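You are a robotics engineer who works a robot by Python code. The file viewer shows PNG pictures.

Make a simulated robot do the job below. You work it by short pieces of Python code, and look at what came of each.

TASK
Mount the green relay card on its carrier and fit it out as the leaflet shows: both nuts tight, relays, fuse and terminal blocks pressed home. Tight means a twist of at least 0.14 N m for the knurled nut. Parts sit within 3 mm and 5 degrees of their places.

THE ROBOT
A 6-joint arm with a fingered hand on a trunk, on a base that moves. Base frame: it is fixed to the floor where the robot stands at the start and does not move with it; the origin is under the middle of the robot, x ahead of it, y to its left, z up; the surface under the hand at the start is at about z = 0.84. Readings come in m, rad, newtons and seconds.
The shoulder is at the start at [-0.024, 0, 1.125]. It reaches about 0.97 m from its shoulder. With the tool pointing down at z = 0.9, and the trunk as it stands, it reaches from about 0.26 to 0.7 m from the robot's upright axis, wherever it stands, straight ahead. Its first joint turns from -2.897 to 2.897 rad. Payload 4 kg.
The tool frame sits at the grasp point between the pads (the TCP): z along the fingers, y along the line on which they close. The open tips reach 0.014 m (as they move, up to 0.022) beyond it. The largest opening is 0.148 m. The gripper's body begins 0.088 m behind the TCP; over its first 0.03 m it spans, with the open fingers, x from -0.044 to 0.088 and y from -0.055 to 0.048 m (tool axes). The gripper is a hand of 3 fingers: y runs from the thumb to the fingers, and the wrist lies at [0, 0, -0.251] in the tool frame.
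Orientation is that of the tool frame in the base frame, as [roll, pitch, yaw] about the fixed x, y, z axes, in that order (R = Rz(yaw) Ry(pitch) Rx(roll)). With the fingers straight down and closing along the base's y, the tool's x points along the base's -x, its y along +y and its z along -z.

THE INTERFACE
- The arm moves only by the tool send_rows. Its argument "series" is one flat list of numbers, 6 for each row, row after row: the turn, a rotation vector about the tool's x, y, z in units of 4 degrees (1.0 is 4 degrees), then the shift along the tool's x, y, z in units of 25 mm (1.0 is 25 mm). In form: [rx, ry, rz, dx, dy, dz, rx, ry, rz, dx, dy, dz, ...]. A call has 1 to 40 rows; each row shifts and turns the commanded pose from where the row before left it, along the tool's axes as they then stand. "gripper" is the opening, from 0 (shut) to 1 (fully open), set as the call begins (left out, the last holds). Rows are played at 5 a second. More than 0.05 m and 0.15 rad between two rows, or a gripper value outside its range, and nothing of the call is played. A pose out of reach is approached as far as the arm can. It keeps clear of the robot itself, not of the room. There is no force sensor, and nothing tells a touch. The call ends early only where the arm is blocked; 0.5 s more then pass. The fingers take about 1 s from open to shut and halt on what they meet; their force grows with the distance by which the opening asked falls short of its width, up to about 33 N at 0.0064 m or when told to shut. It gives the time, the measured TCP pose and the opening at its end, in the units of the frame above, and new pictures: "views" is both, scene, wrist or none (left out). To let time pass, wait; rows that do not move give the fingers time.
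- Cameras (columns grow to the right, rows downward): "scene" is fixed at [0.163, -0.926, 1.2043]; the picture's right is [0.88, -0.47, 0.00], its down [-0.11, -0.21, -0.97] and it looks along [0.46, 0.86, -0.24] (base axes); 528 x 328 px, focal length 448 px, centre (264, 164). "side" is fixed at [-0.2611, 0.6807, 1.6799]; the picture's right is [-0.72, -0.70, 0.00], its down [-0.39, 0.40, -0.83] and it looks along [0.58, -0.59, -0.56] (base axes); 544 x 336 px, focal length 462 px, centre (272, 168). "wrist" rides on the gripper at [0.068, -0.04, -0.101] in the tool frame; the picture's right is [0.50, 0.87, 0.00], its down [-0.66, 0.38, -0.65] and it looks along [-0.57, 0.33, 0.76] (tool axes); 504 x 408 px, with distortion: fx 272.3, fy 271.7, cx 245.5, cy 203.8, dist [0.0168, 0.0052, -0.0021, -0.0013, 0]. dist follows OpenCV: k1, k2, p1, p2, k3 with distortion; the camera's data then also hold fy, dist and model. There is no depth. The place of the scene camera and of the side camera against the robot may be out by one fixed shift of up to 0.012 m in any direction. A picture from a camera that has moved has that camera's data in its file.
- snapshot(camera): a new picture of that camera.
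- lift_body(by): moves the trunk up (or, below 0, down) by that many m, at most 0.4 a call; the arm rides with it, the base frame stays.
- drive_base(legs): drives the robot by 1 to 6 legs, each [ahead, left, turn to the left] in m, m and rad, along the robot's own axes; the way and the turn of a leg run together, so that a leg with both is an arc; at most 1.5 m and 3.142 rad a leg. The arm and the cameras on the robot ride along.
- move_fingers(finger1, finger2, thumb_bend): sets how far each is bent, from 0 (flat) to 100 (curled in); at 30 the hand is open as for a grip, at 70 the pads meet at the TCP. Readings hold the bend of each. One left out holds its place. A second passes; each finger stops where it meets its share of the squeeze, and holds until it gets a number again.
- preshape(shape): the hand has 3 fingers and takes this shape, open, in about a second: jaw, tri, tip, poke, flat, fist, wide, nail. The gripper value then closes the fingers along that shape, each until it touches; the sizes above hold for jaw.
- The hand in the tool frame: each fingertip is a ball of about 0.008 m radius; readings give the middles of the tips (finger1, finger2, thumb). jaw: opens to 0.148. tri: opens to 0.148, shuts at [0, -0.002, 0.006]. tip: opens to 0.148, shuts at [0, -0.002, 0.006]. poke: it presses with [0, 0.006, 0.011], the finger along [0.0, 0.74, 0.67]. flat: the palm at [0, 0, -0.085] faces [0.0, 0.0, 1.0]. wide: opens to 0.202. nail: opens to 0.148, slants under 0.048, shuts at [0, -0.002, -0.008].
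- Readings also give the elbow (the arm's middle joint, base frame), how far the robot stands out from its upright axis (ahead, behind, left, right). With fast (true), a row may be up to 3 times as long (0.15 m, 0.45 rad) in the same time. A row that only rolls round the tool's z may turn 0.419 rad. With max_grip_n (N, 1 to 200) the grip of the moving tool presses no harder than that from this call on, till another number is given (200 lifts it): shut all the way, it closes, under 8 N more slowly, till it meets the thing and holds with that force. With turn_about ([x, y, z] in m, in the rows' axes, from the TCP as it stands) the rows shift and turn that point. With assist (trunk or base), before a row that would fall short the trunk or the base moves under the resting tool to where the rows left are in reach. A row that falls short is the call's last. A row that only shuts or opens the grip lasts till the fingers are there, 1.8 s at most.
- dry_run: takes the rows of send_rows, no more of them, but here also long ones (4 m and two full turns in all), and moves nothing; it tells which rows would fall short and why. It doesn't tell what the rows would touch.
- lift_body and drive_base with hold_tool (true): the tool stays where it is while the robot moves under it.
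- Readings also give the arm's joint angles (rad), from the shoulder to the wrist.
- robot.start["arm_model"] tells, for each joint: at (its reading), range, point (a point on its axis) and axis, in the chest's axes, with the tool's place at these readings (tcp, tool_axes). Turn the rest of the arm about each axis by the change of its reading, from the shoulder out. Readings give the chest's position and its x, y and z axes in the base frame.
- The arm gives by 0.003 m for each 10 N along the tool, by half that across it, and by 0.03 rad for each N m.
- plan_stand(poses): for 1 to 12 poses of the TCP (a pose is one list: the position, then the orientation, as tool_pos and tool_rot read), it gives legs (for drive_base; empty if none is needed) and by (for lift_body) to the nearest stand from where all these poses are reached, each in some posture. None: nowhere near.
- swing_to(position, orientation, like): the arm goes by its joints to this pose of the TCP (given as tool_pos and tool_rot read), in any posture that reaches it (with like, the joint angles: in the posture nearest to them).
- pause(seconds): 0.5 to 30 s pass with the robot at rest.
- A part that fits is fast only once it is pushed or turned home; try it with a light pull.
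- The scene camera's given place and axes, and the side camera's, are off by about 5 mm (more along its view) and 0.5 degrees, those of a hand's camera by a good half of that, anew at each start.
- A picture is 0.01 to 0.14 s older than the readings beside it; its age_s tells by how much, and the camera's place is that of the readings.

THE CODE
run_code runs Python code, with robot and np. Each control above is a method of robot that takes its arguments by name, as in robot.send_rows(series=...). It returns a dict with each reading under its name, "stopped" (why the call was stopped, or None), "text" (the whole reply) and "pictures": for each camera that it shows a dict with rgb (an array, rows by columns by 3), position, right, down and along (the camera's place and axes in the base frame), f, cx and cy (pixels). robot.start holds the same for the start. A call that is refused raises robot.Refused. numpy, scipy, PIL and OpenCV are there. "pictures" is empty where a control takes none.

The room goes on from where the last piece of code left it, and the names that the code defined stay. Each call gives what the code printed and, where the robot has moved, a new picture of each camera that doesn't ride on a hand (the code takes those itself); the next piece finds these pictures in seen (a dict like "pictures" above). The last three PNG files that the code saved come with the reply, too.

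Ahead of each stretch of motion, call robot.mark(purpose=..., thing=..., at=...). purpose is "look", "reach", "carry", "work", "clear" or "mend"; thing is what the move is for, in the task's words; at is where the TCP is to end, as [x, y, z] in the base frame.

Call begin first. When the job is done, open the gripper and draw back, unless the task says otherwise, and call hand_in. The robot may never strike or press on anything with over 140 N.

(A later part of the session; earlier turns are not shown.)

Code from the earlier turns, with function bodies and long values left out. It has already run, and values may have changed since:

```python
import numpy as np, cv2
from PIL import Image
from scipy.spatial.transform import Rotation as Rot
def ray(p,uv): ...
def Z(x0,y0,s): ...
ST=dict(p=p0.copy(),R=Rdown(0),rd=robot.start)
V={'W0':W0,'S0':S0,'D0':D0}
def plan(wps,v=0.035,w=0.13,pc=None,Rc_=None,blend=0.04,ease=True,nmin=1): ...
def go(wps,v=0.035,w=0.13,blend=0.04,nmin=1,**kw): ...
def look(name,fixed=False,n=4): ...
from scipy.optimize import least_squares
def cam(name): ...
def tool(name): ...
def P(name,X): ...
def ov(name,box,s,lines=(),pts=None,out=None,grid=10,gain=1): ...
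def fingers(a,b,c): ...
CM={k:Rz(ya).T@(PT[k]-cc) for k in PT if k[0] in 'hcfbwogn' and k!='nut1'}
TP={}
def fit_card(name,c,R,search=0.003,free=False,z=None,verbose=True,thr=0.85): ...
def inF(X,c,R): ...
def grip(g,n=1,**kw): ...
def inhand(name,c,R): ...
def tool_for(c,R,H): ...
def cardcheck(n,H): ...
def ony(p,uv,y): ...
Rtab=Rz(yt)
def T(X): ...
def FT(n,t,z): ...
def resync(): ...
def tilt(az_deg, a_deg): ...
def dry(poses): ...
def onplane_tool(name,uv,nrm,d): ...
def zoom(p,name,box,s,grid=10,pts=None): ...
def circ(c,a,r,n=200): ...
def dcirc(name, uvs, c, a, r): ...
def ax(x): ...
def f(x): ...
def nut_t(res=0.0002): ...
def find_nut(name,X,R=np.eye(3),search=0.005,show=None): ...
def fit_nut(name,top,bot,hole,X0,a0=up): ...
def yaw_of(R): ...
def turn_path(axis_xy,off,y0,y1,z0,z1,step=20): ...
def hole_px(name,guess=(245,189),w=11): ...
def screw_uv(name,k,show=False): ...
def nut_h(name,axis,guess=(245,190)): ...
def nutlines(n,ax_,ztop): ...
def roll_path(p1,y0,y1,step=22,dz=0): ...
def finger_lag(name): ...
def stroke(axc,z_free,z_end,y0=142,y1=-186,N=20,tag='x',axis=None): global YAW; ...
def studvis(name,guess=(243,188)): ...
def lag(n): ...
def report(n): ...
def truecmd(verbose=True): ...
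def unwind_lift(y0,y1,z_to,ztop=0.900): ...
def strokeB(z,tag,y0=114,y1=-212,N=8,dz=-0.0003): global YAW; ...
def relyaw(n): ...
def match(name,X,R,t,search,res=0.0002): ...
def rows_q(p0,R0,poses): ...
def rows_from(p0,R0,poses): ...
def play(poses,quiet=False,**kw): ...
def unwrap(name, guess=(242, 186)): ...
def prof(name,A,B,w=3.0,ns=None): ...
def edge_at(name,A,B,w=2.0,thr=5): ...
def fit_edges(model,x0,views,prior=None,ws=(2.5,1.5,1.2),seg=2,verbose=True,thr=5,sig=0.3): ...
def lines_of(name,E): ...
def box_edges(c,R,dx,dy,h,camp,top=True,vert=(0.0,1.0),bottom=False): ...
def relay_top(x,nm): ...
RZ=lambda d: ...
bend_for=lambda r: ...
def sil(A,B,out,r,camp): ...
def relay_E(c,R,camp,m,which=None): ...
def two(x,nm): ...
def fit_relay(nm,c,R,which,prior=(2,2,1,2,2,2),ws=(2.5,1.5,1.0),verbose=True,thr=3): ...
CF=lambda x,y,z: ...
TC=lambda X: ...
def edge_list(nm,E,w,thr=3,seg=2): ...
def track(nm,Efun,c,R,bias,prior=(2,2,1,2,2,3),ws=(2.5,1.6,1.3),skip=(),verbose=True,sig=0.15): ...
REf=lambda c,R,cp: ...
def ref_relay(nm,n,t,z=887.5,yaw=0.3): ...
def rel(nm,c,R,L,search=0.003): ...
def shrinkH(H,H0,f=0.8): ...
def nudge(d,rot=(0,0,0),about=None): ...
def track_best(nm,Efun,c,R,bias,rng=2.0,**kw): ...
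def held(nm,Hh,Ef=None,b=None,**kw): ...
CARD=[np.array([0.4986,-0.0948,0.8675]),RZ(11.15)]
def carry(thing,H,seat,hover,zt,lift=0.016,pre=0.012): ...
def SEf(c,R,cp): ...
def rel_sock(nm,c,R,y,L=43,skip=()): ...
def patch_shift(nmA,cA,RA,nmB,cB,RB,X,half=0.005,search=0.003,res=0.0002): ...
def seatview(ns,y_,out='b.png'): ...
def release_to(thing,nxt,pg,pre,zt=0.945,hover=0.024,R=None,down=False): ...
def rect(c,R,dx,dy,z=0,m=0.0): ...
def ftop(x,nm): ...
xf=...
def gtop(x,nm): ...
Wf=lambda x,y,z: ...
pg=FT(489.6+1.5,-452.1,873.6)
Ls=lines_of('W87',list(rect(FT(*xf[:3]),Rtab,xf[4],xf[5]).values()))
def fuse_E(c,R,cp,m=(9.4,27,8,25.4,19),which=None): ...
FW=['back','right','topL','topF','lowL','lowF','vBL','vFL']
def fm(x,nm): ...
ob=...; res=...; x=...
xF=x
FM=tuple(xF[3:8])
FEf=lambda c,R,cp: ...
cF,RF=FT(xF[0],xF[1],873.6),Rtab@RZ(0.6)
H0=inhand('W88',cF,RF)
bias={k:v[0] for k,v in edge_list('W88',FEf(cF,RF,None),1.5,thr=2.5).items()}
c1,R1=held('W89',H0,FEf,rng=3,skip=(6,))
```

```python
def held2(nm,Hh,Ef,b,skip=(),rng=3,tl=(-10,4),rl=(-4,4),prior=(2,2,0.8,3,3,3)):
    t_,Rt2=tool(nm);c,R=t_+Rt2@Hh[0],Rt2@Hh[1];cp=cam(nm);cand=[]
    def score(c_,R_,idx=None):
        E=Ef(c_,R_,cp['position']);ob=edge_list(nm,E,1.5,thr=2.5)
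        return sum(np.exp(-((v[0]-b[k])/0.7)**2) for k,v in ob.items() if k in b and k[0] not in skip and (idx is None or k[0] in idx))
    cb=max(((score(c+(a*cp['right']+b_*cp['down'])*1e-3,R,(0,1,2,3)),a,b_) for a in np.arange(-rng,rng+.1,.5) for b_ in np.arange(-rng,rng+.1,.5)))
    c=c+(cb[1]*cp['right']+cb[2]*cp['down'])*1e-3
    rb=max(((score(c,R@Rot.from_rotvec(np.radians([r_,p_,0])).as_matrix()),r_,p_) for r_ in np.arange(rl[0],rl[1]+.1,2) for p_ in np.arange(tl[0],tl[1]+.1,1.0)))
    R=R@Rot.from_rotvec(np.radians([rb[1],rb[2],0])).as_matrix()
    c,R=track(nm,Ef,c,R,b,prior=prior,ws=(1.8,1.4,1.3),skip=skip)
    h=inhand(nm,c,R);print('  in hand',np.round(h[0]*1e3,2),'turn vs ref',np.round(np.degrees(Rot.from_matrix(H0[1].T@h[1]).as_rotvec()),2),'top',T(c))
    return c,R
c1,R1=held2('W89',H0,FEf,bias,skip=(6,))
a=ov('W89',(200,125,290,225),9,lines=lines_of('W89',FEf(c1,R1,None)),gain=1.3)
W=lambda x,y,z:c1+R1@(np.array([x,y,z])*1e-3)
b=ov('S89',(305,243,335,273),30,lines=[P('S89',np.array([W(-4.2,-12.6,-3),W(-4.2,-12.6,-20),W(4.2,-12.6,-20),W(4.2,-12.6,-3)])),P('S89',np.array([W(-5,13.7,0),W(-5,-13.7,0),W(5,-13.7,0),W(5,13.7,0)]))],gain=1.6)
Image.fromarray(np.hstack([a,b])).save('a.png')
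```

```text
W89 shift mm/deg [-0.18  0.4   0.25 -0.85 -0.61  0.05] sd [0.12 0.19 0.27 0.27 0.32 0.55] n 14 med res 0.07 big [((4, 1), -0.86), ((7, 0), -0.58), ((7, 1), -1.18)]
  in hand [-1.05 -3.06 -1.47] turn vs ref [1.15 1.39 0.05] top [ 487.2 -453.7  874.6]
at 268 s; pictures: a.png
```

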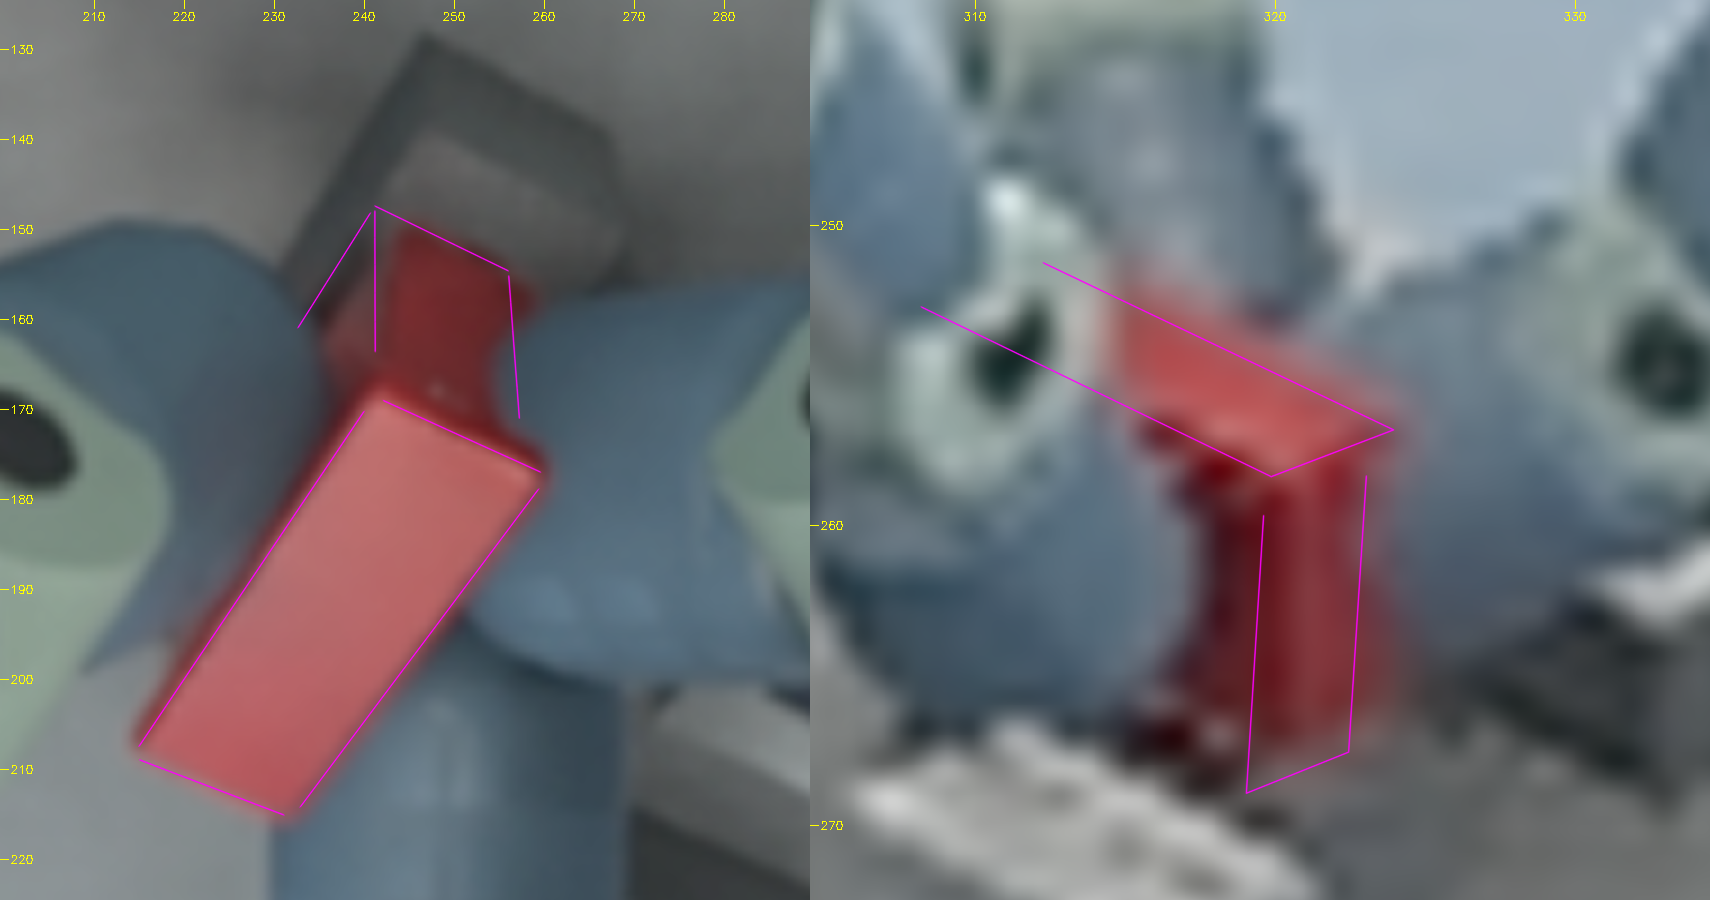

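```python
def corner_fit(nm,ref,cR,RR,pts,c,R,prior=(3,3,1.0,5,8,5)):
    """pts: list of (model point mm, pixel in ref view, pixel in this view); differential"""
    M=np.array([p[0] for p in pts])*1e-3;off=np.array([p[1] for p in pts])-P(ref,cR+M@RR.T);U=np.array([p[2] for p in pts])-off
    un=lambda x:(c+R@(np.array(x[:3])*1e-3),R@Rot.from_rotvec(np.radians(x[3:6])).as_matrix())
    def f(x):
        a,b=un(x);return np.r_[((P(nm,a+M@b.T)-U)/0.35).ravel(),x/np.array(prior)]
    s=least_squares(f,np.zeros(6));print('corner fit',np.round(s.x,2),'res',np.round(s.fun[:-6]*0.35,2));return un(s.x)
Z9=Z(200,125,9)
pts=[((-4.2,12.6,-20),Z9(428,200),Z9(408,222)),((4.2,12.6,-20),Z9(555,262),Z9(537,290)),((-5,13.7,0),Z9(428,372),Z9(378,385)),((5,13.7,0),Z9(603,452),Z9(551,468)),((-5,-13.7,0),Z9(172,728),Z9(131,742)),((5,-13.7,0),Z9(333,812),Z9(290,828))]
t_,Rt2=tool('W89')
c1,R1=corner_fit('W89','W88',cF,RF,pts,t_+Rt2@H0[0],Rt2@H0[1])
c1,R1=track('W89',FEf,c1,R1,bias,prior=(1,1,0.6,2,2,2),ws=(1.3,1.2),skip=(6,(5,1)))
h=inhand('W89',c1,R1);print('  in hand',np.round(h[0]*1e3,2),'turn vs ref',np.round(np.degrees(Rot.from_matrix(H0[1].T@h[1]).as_rotvec()),2),'top',T(c1))
a=ov('W89',(200,125,290,225),9,lines=lines_of('W89',FEf(c1,R1,None)),gain=1.3)
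W=lambda x,y,z:c1+R1@(np.array([x,y,z])*1e-3)
b=ov('S89',(305,243,335,273),30,lines=[P('S89',np.array([W(-4.2,-12.6,-3),W(-4.2,-12.6,-20),W(4.2,-12.6,-20),W(4.2,-12.6,-3)])),P('S89',np.array([W(-5,13.7,0),W(-5,-13.7,0),W(5,-13.7,0),W(5,13.7,0)]))],gain=1.6)
Image.fromarray(np.hstack([a,b])).save('a.png')
```

```text
corner fit [-1.79 -1.72  0.44  0.12 -4.48  0.48] res [-0.03  0.14 -0.21 -0.06 -0.19 -0.18  0.25  0.28 -0.02 -0.44  0.22  0.23]
W89 shift mm/deg [-0.06  0.5   0.83  1.45  0.36  0.04] sd [0.09 0.23 0.36 0.33 0.6  0.59] n 13 med res 0.12 big [((0, 0), 1.09), ((0, 1), 0.8), ((5, 0), 0.87)]
  in hand [-0.78 -3.01 -1.82] turn vs ref [ 1.56 -4.12  0.58] top [ 487.3 -453.5  875. ]
at 268 s; pictures: a.png
```

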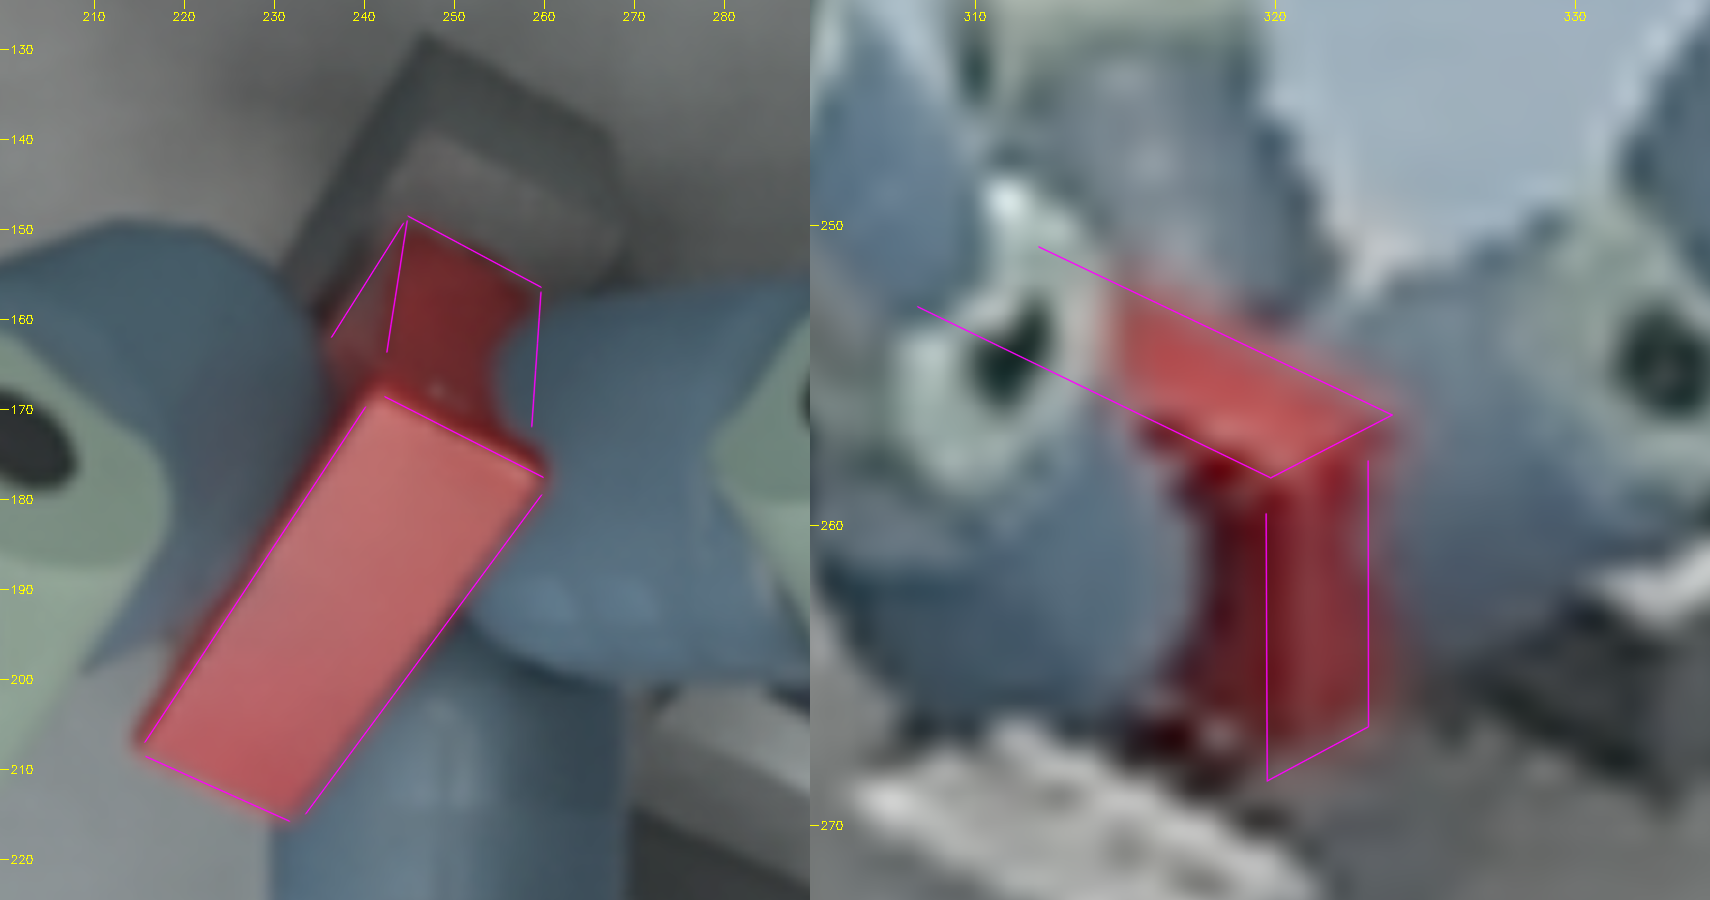

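```python
ov('W89',(230,130,430,260),7,out='a.png',gain=1.3)
zoom(V['S89'],'b.png',(285,195,365,275),12)
```

```text
at 268 s; pictures: a.png, b.png
```

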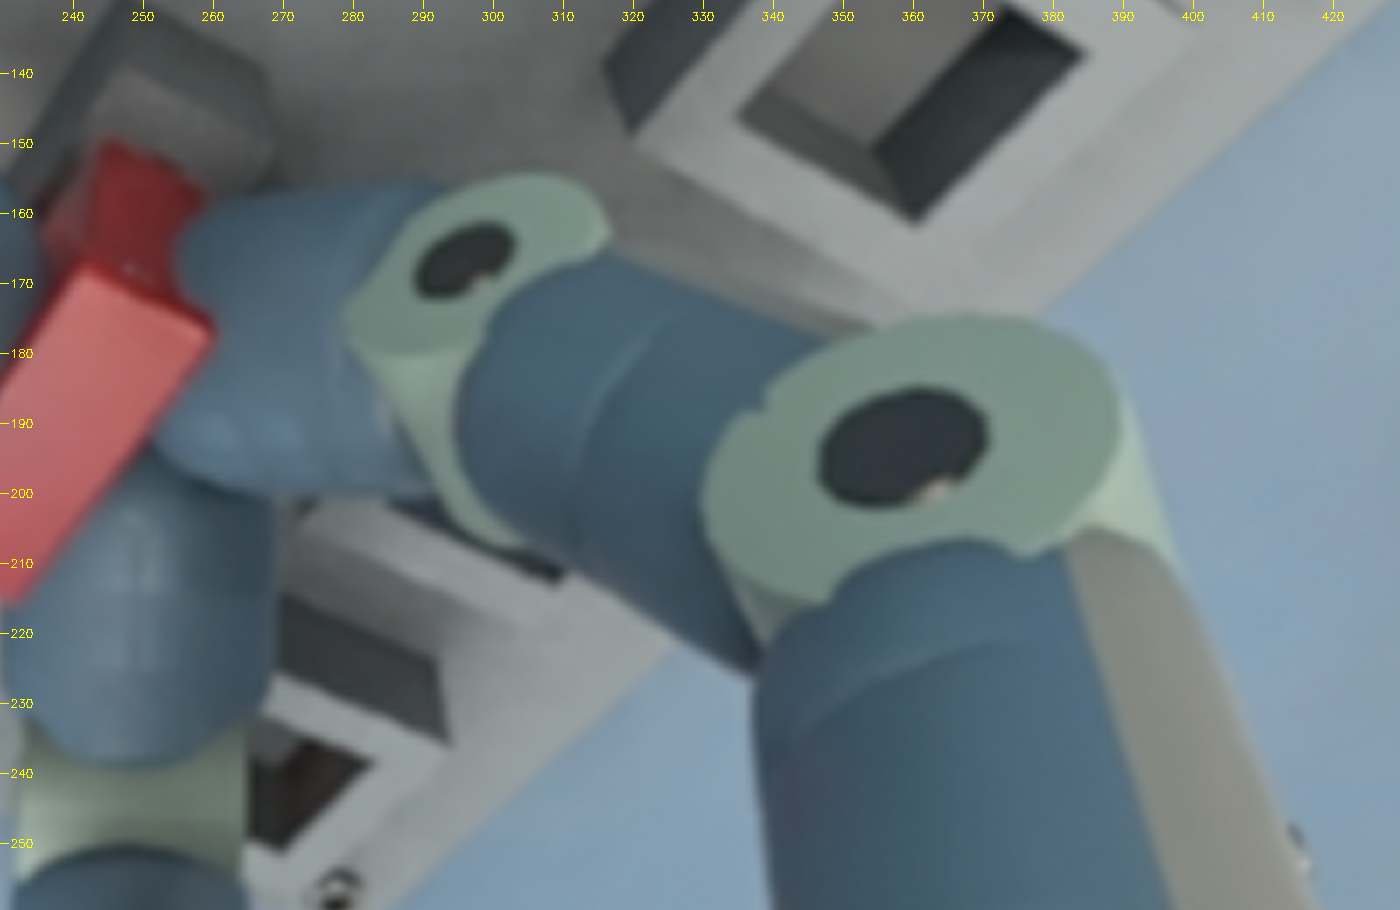

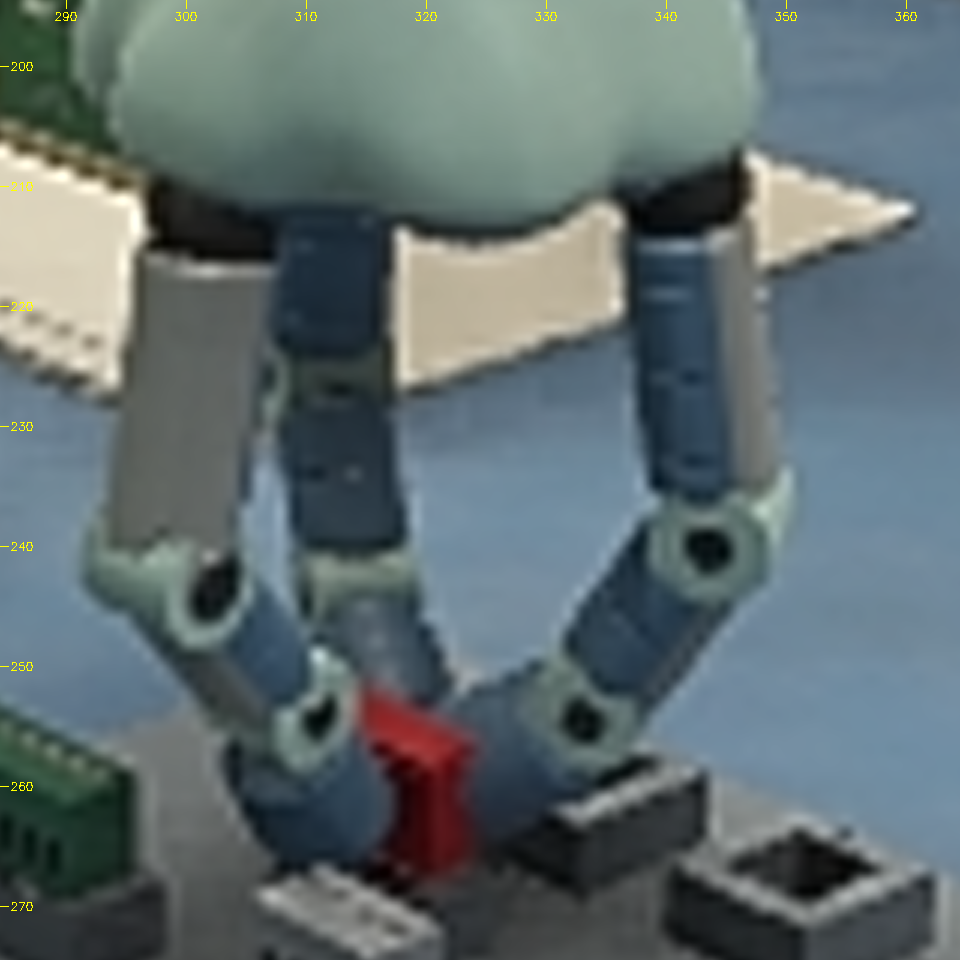

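```python
def pin_tool(nmW,uv,az,lat,view=None):
    """pin on the finger's side face -> point on the finger's mid-plane, tool frame mm"""
    t_,Rt2=tool(nmW);c_=cam(view or nmW);o=Rt2.T@(c_['position']-t_);v=Rt2.T@ray(c_,uv)
    nrm=np.array([-np.sin(np.radians(az)),np.cos(np.radians(az)),0]);sg=np.sign(o@nrm)
    s_=(sg*lat*1e-3-o@nrm)/(v@nrm);X=o+v*s_;return (X-nrm*sg*lat*1e-3)*1e3
Z7=Z(230,130,7);Z12=Z(285,195,12)
for lat in (7,8.5):
    print(lat,'f1',np.round(pin_tool('W89',Z7(465,261),30,lat-1),1),np.round(pin_tool('W89',Z7(903,447),30,lat),1),'f2 (scene)',np.round(pin_tool('W89',Z12(583,722),150,lat-1,'S89'),1),np.round(pin_tool('W89',Z12(708,550),150,lat,'S89'),1))
def segdist(A,B,lo,hi):
    X=np.linspace(A,B,60);d=np.linalg.norm(np.maximum(0,np.maximum(lo-X,X-hi)),axis=1);return d.min(),X[d.argmin()]
J=np.array([[10,7.8,4.5],pin_tool('W89',Z7(465,261),30,6.5)+[-0.5,0.8,0],pin_tool('W89',Z7(903,447),30,7.5)])
Hf=inhand('W89',c1,R1)
for keep in (0,2,4.2):
    pt,Rt_=tool_for(CF(-12,-59.9,14.5+20-2),CARD[1]@Rot.from_euler('y',-keep,degrees=True).as_matrix(),Hf)
    Jc=np.array([TC(pt+Rt_@j*1e-3) for j in J]);print(keep,np.round(Jc,1))
    for i in range(2): print('   blue',segdist(Jc[i],Jc[i+1],np.array([17,-49,14]),np.array([43,-27,47.5])),'sink',segdist(Jc[i],Jc[i+1],np.array([-17,-14,0]),np.array([3,20,24]))[0])
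```

```text
7 f1 [24.8 14.3 -7.3] [ 39.2  22.6 -36. ] f2 (scene) [-25.3  14.6  -7.7] [-39.6  22.8 -36.4]
8.5 f1 [25.  14.5 -9.5] [ 39.1  22.6 -37.5] f2 (scene) [-25.5  14.7  -8.4] [-39.8  23.  -37. ]
0 [[ -1.6 -49.5  25.1]
 [  6.9 -34.9  36.6]
 [ 16.7 -19.5  64.1]]
   blue (np.float64(10.08), array([  6.92, -34.9 ,  36.61])) sink 24.722226841447757
   blue (np.float64(5.851361214849712), array([ 11.5566, -27.5963,  49.6466])) sink 24.722226841447757
2 [[ -1.3 -49.5  25.5]
 [  6.8 -34.9  37.3]
 [ 15.6 -19.5  65.1]]
   blue (np.float64(10.24), array([  6.76, -34.9 ,  37.27])) sink 25.040776745141116
   blue (np.float64(6.669741793163725), array([ 10.6424, -28.118 ,  49.5164])) sink 25.040776745141116
4.2 [[ -1.  -49.5  25.9]
 [  6.6 -34.9  38. ]
 [ 14.3 -19.5  66.1]]
   blue (np.float64(10.43), array([  6.57, -34.9 ,  37.99])) sink 25.402263678656674
   blue (np.float64(7.535506777640322), array([  9.7144, -28.6397,  49.4246])) sink 25.402263678656674
at 268 s; pictures: none, as the robot has not moved
```

```python
def carry2(thing,H,seat,Rseat,hover,zt,lift=0.014):
    pt,Rt_=tool_for(CF(*seat),Rseat,H)
    robot.mark(purpose="carry",thing=thing,at=list(map(float,pt)))
    p_=ST['p'].copy();d=pt-p_;d[2]=0;d/=np.linalg.norm(d)
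    path=plan([(p_+[0,0,lift],None)],v=0.007,ease=False)
    path+=plan([(np.r_[p_[:2],zt],None),(np.r_[pt[:2],zt]-d*0.004,Rt_),(pt+[0,0,hover+0.006],Rt_)],v=0.04,pc=path[-1][0],Rc_=path[-1][1],blend=0.015)
    path+=[(pt+[0,0,hover+0.002],Rt_),(pt+[0,0,hover],Rt_)]
    print([tuple(map(float,TC(q[0]))) for q in path])
    return play(path)
CARD=[np.array([0.4983,-0.0944,0.8675]),RZ(11.15)]
Hf=(np.array([-0.0009,-0.0030,-0.0015]),H0[1]@Rot.from_rotvec(np.radians([0.6,-4.3,0.5])).as_matrix())
carry2("red fuse",Hf,(-12.3,-59.9,34.5),CARD[1]@Rot.from_euler('y',-2,degrees=True).as_matrix(),0.016,0.94)
look('90',True,n=6);print(ST['rd']['fingertips'])
cc,Rc2,ob=fit_card('W90',CARD[0],CARD[1],0.003,z=0.8675,thr=0.8)
t_,Rt2=tool('W90')
a=ov('W90',(200,125,290,225),9,gain=1.3);b=ov('W90',(200,125,290,225),9,lines=lines_of('W90',FEf(t_+Rt2@Hf[0],Rt2@Hf[1],None)),gain=1.3)
Image.fromarray(np.hstack([a,b])).save('a.png')
ov('W90',(0,0,504,408),2.5,out='b.png',grid=20)
zoom(V['S90'],'c.png',(200,185,260,240),14)
```

```text
[(22.2, -261.14, 10.86), (22.2, -261.14, 15.53), (22.2, -261.14, 20.2), (22.2, -261.14, 33.37), (22.12, -260.66, 61.1), (18.08, -234.75, 72.5), (12.27, -197.57, 72.5), (6.47, -160.39, 72.5), (0.66, -123.21, 72.5), (-5.14, -86.03, 72.5), (-8.71, -63.21, 66.09), (-9.36, -59.06, 54.86), (-9.36, -59.06, 50.86), (-9.36, -59.06, 48.86)]
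t=270.7 pos=[0.5005, -0.1539, 0.9177] rot=[-3.096, 0.012, 1.757] w=0.0131 bend=[71.0, 71.0, 67.0] q=[-0.648, 0.278, 0.0, 2.304, -0.141, 0.506, 0.585] stopped=None | meas-cmd mm [-0.1  0.3  1.3]
90 cam in tool [ 0.0675 -0.0402 -0.1003] rot meas-cmd deg [-0.12  0.11  0.2 ]
[[0.0062, 0.0078, 0.0024], [-0.006, 0.0076, 0.0021], [0.0002, -0.0115, 0.006]]
W90 card [ 0.4981 -0.0945  0.8675] rpy [-0.    0.   11.15] sd [0.1 0.4 0.6 1.  1.  0. ] ['hFR'] rms 0.0
at 271 s; pictures: scene, side, a.png, b.png, c.png
```

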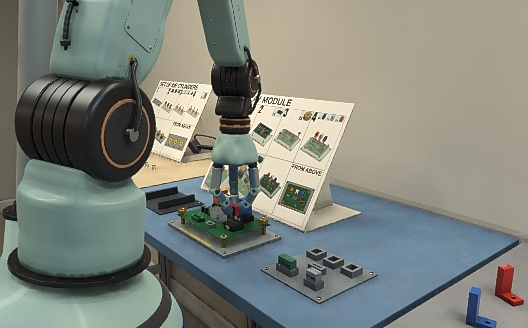

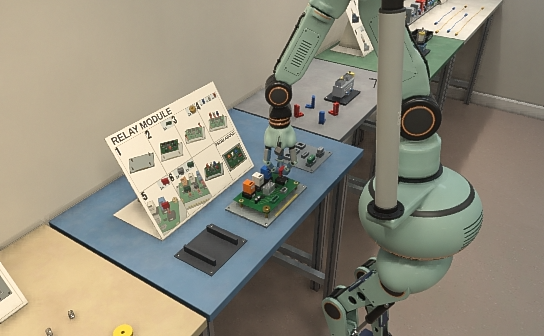

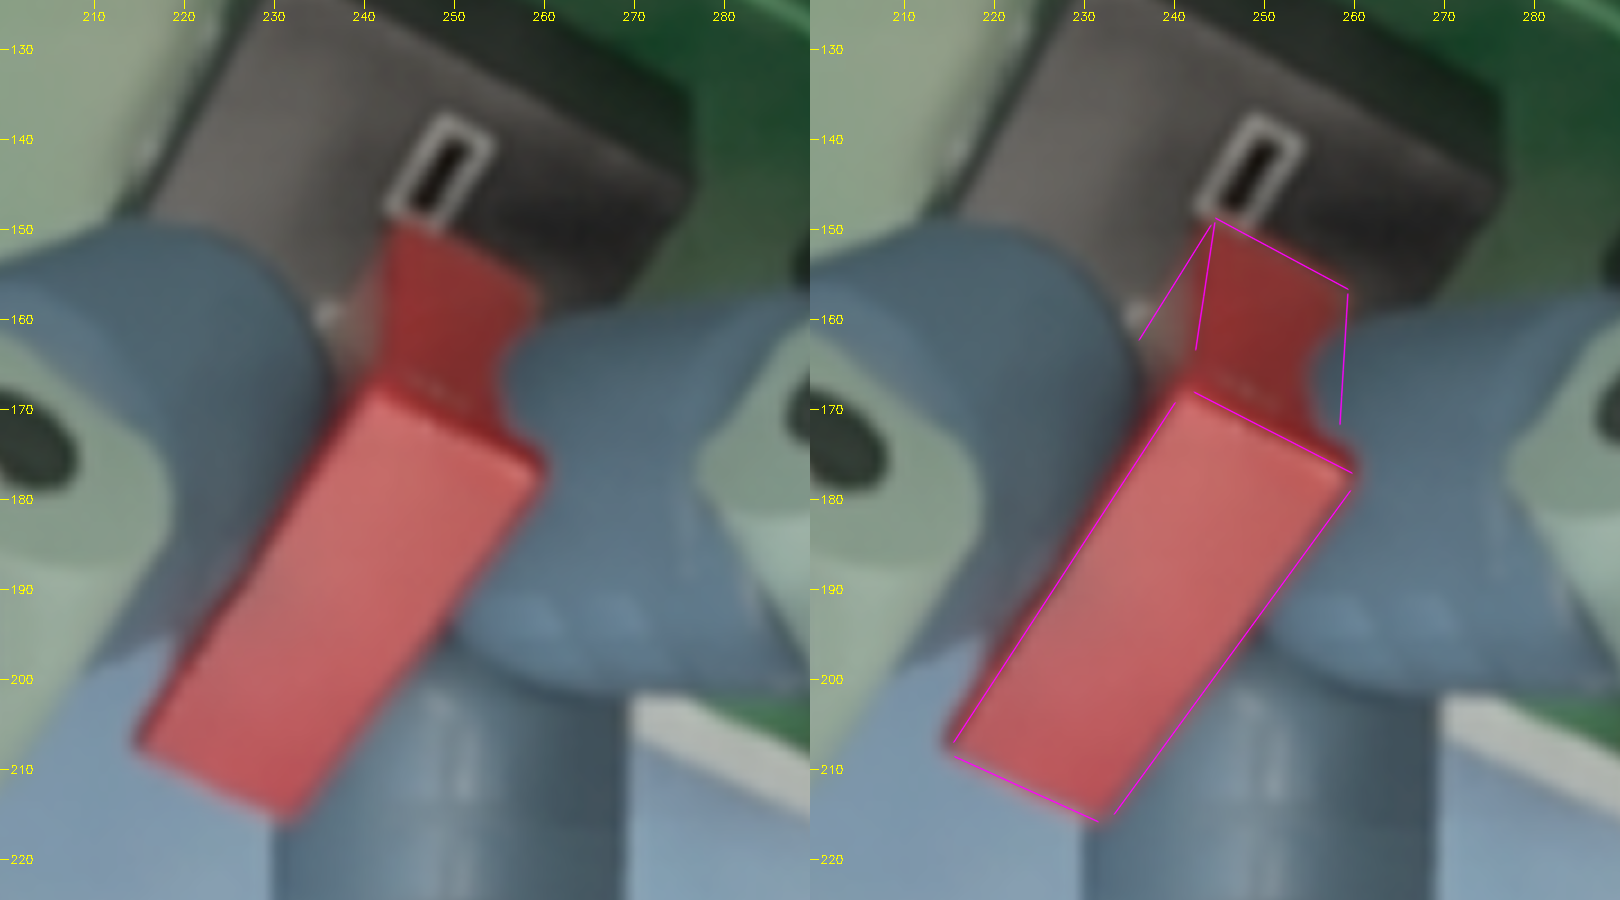

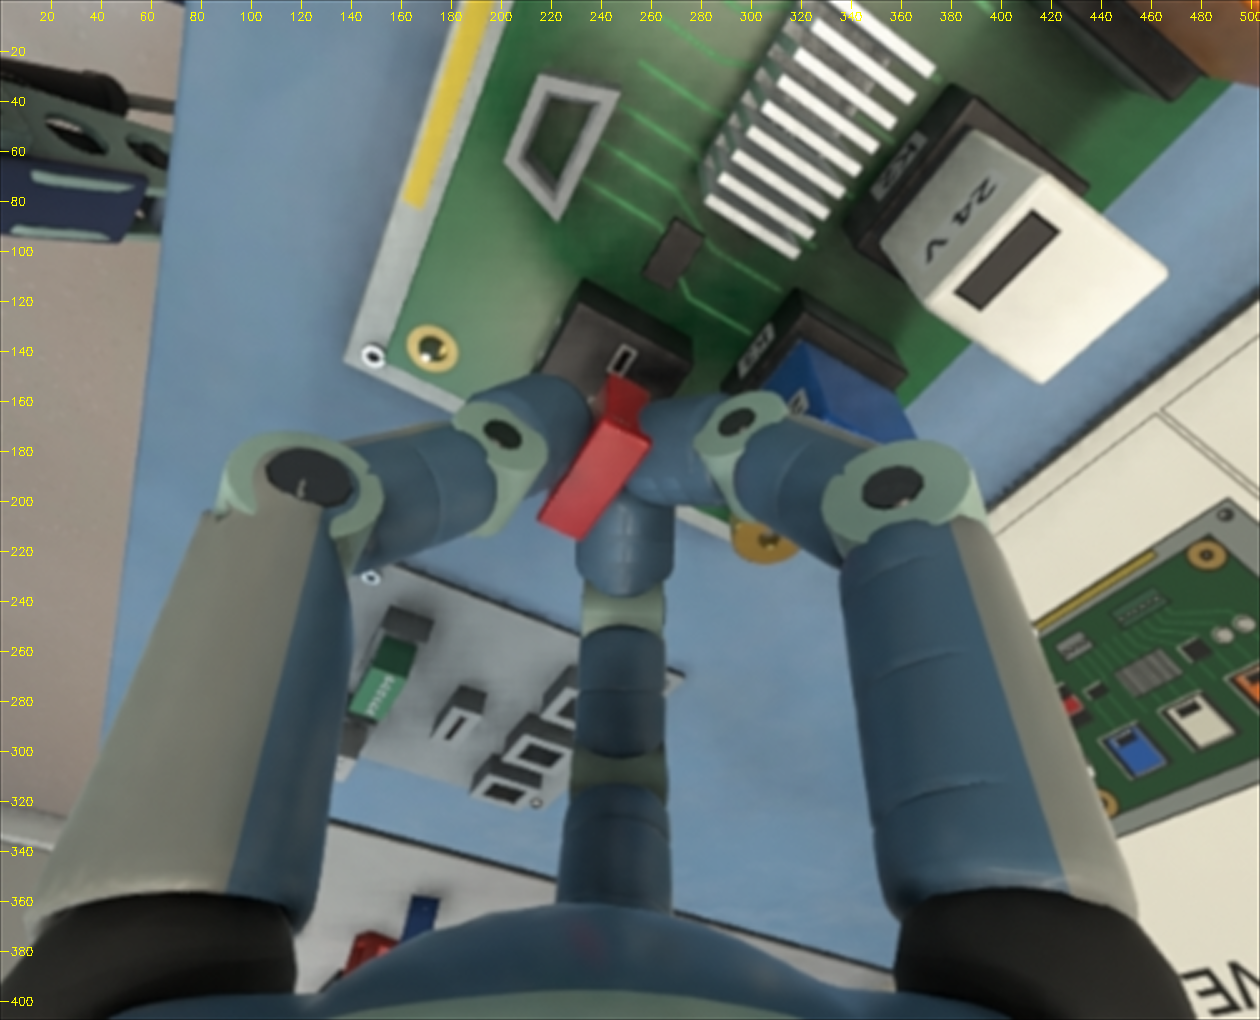

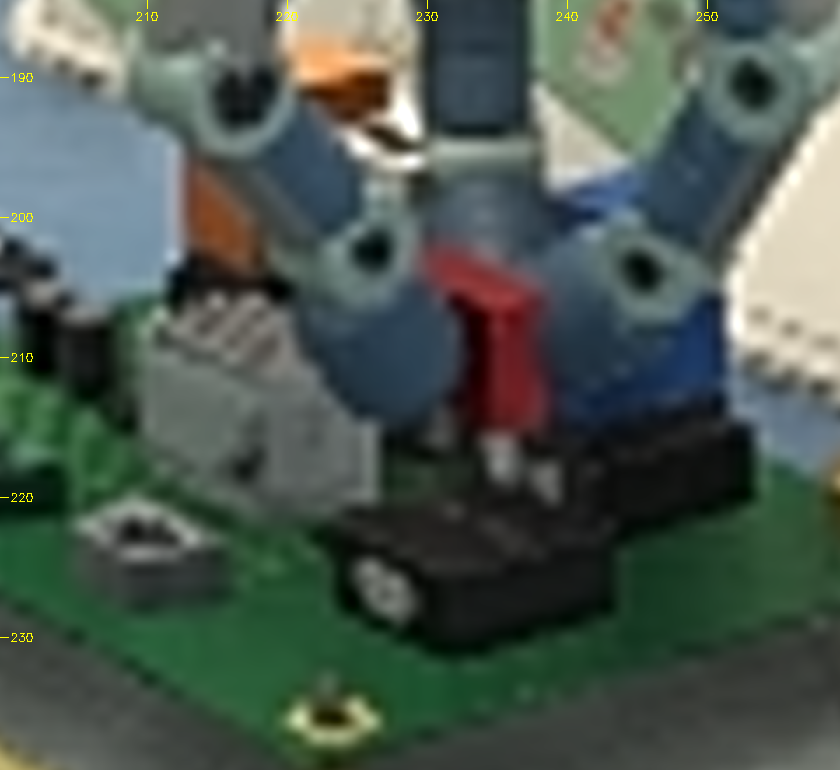

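```python
def card_from(nm,pts,prior=(3,3,0.4,0.15)):
    """pts: list of (card mm, pixel); fits shift and yaw"""
    M=np.array([p[0] for p in pts],float)*1e-3;U=np.array([p[1] for p in pts])
    un=lambda x:(CARD[0]+CARD[1]@(x[:3]*1e-3),CARD[1]@RZ(x[3]))
    def f(x):
        a,b=un(x);return np.r_[((P(nm,a+M@b.T)-U)/0.3).ravel(),x/np.array(prior)]
    s=least_squares(f,np.zeros(4),loss='soft_l1');print('card shift',np.round(s.x,2),'res',np.round(s.fun[:-4]*0.3,2));return un(s.x)
Zq=Z(0,0,2.5)
uvL,sc=match('W90',cc+Rc2@CM['fL'],Rc2,TP['fL'],0.002);print(uvL,sc,Z9(442,173))
pts=[(CM['hFR']*1e3,ob['hFR']),(CM['fL']*1e3,uvL)]+[(CM[k]*1e3,Zq(*q)) for k,q in (('gFL',(539,74)),('gBL',(621,91)),('gBR',(556,221)),('gFR',(503,162)),('hsFR',(705,203)),('hsBR',(795,259)))]
cc,Rc2=card_from('W90',pts)
pts=[((-4.2,12.6,-20),Z9(428,200),Z9(400,220)),((4.2,12.6,-20),Z9(555,262),Z9(540,286)),((-5,13.7,0),Z9(428,372),Z9(375,386)),((5,13.7,0),Z9(603,452),Z9(550,468)),((-5,-13.7,0),Z9(172,728),Z9(131,743)),((5,-13.7,0),Z9(333,812),Z9(290,828))]
ca,Ra=corner_fit('W90','W88',cF,RF,pts,t_+Rt2@Hf[0],Rt2@Hf[1])
cb,Rb=track('W90',FEf,ca,Ra,bias,prior=(1,1,0.6,2,2,2),ws=(1.3,1.2),skip=(6,(5,1)))
for c_,R_ in((ca,Ra),(cb,Rb)):
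    print('top',np.round(Rc2.T@(c_-cc)*1e3,2),'tip',np.round(Rc2.T@(c_+R_@[0,0,-0.030]-cc)*1e3,2),'rpy',np.round(Rot.from_matrix(Rc2.T@R_).as_euler('xyz',degrees=True),2))
print('tool',np.round(Rc2.T@(t_-cc)*1e3,2),TC(ST['p']))
W=lambda x,y,z:ca+Ra@(np.array([x,y,z])*1e-3)
Ls=[P('S90',np.array([W(-4.2,-12.6,-3),W(-4.2,-12.6,-20),W(4.2,-12.6,-20),W(4.2,-12.6,-3)])),P('S90',np.array([W(-5,13.7,0),W(-5,-13.7,0),W(5,-13.7,0),W(5,13.7,0)]))]
for y_ in(-7.5,7.5): Ls.append(P('S90',np.array([W(0,y_-3,-20),W(0,y_-3,-30),W(0,y_+3,-30),W(0,y_+3,-20)])))
Ls.append(P('S90',np.array([cc+Rc2@(np.array([-12+a,-60+b,14.5])*1e-3) for a,b in((-14.5,14.5),(-14.5,-14.5),(14.5,-14.5),(14.5,14.5))])))
Image.fromarray(np.hstack([ov('S90',(220,198,248,230),26,gain=1.7),ov('S90',(220,198,248,230),26,lines=Ls,gain=1.7)])).save('a.png')
```

```text
[248.1126 144.1079] 0.7763314 (248.61111111111111, 143.72222222222223)
card shift [-0.31  0.24  0.19  0.12] res [ 0.06 -0.03  0.   -0.31 -0.55  0.93  0.04 -0.69  0.29 -0.33 -0.05 -0.18  0.6   0.97 -0.39  0.31]
corner fit [-0.1  -0.06  0.07 -0.03  0.14  0.39] res [ 0.53 -0.01 -0.7  -0.07 -0.23 -0.18  0.2   0.28 -0.09 -0.34  0.3   0.31]
W90 shift mm/deg [-0.01  0.33  0.5   1.19  0.35  0.32] sd [0.09 0.22 0.34 0.25 0.39 0.48] n 13 med res 0.05 big [((0, 0), 0.93), ((0, 1), 0.44), ((4, 0), -0.78), ((7, 1), 0.53)]
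top [-12.52 -60.36  50.98] tip [-11.62 -60.43  20.99] rpy [-0.14 -1.72  0.54]
top [-12.54 -60.03  51.48] tip [-11.83 -59.48  21.49] rpy [ 1.04 -1.38  0.86]
tool [ -9.48 -59.45  49.26] [ -9.32 -59.07  48.87]
at 271 s; pictures: a.png
```

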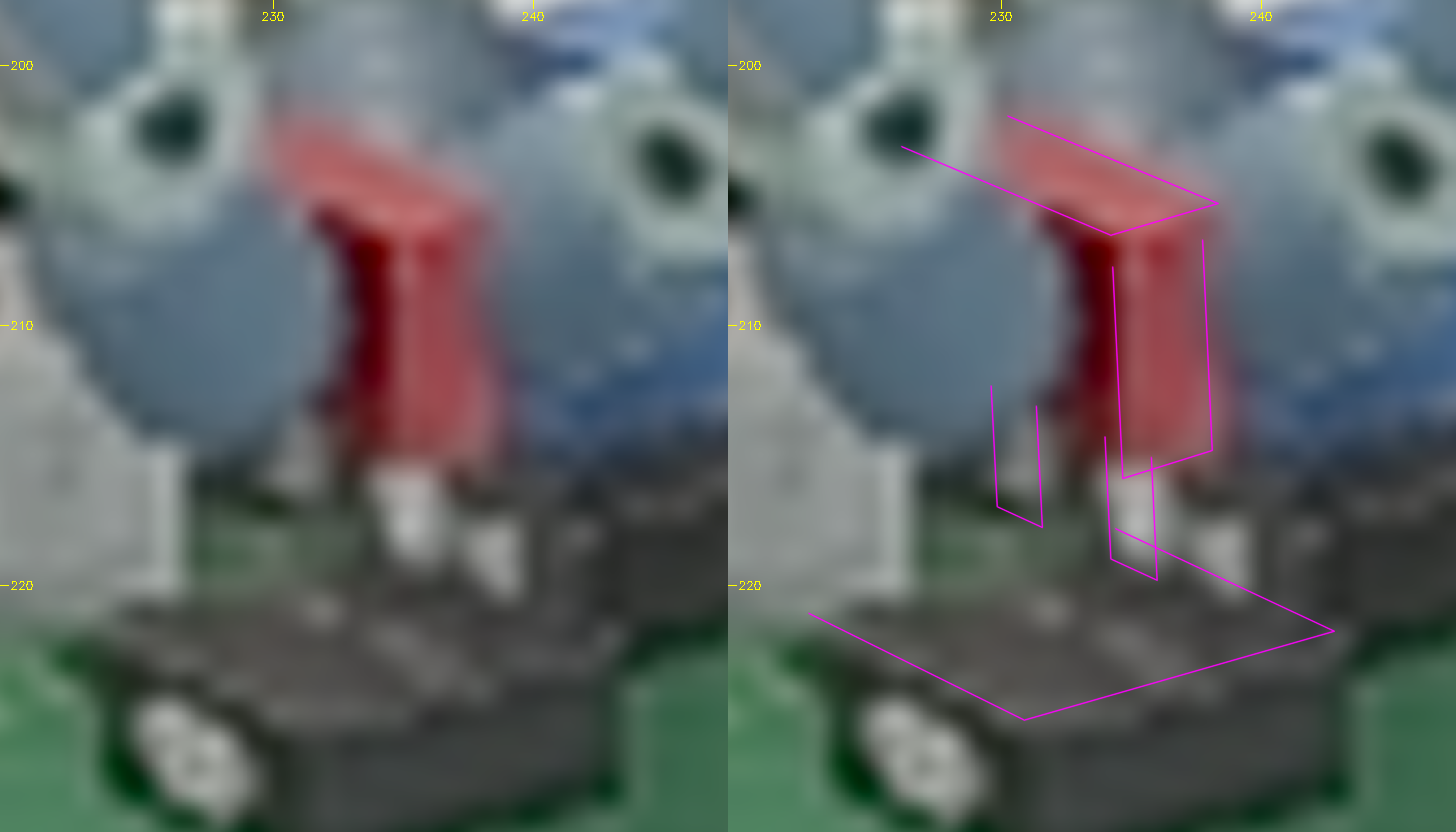

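```python
robot.mark(purpose="work",thing="red fuse",at=list(map(float,CF(-9.6,-59,32.5))))
p_,R_=nudge([-0.3,0.1,0],(0,0,-0.6),ca)
r=play([(p_-[0,0,dz*1e-3],R_) for dz in (1.5,4,6.5,9,11.5,13.5)])
look('91',True,n=6);print(ST['rd']['fingertips'])
def card_track(nmA,cA,RA,nmB,Xs):
    """card pose in view B from patches of view A"""
    pts=[]
    for X in Xs:
        s_=patch_shift(nmA,cA,RA,nmB,cA,RA,X,half=0.004)
        if s_ is not None and s_[1]>0.85: pts.append((X,P(nmB,(cA+RA@((np.array(X)+[*s_[0],0])*1e-3))[None])[0]))
    print([p[0] for p in pts]);return card_from(nmB,pts)
XS=[(-50,-80,0),(-51,-30.3,8.2),(-37.3,-34.8,8.2),(-37,-9,8.2),(-16.2,-14,24),(3,-14,24),(-26.5,-45.5,14.5),(2.5,-45.5,14.5),(21.5,6,47.5),(-12,-30,3)]
cc1,Rc1=card_track('W90',cc,Rc2,'W91',XS)
t_,Rt2=tool('W91');Hf2=inhand('W90',ca,Ra)
print('tool',np.round(Rc1.T@(t_-cc1)*1e3,2),TC(ST['p']))
a=ov('W91',(200,125,290,225),9,gain=1.3);b=ov('W91',(200,125,290,225),9,lines=lines_of('W91',FEf(t_+Rt2@Hf2[0],Rt2@Hf2[1],None)),gain=1.3)
Image.fromarray(np.hstack([a,b])).save('a.png')
Image.fromarray(np.hstack([ov('S'+n_,(220,198,248,230),26,gain=1.7) for n_ in('90','91')])).save('b.png')
```

```text
t=272.2 pos=[0.5006, -0.1546, 0.9067] rot=[-3.1, 0.008, 1.745] w=0.0132 bend=[71.0, 71.0, 67.0] q=[-0.648, 0.305, 0.0, 2.311, -0.152, 0.468, 0.607] stopped=None | meas-cmd mm [ 0.3 -0.5  3.8]
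91 cam in tool [ 0.0678 -0.0415 -0.0996] rot meas-cmd deg [-0.1  -0.1   0.14]
[[0.0062, 0.0078, 0.0024], [-0.006, 0.0076, 0.0021], [0.0002, -0.0115, 0.006]]
[(-50, -80, 0), (-51, -30.3, 8.2), (-37.3, -34.8, 8.2), (-37, -9, 8.2), (-16.2, -14, 24), (3, -14, 24), (-26.5, -45.5, 14.5), (21.5, 6, 47.5), (-12, -30, 3)]
card shift [-0.24 -0.45 -0.28  0.04] res [ 0.04 -0.61  0.09 -0.09  0.09 -0.16  0.32  0.08 -0.14  0.22 -0.36  0.16 -0.37  0.29  0.58 -1.41 -0.33  0.57]
tool [-10.06 -58.96  39.06] [ -9.6  -59.01  35.37]
at 272 s; pictures: scene, side, a.png, b.png
```

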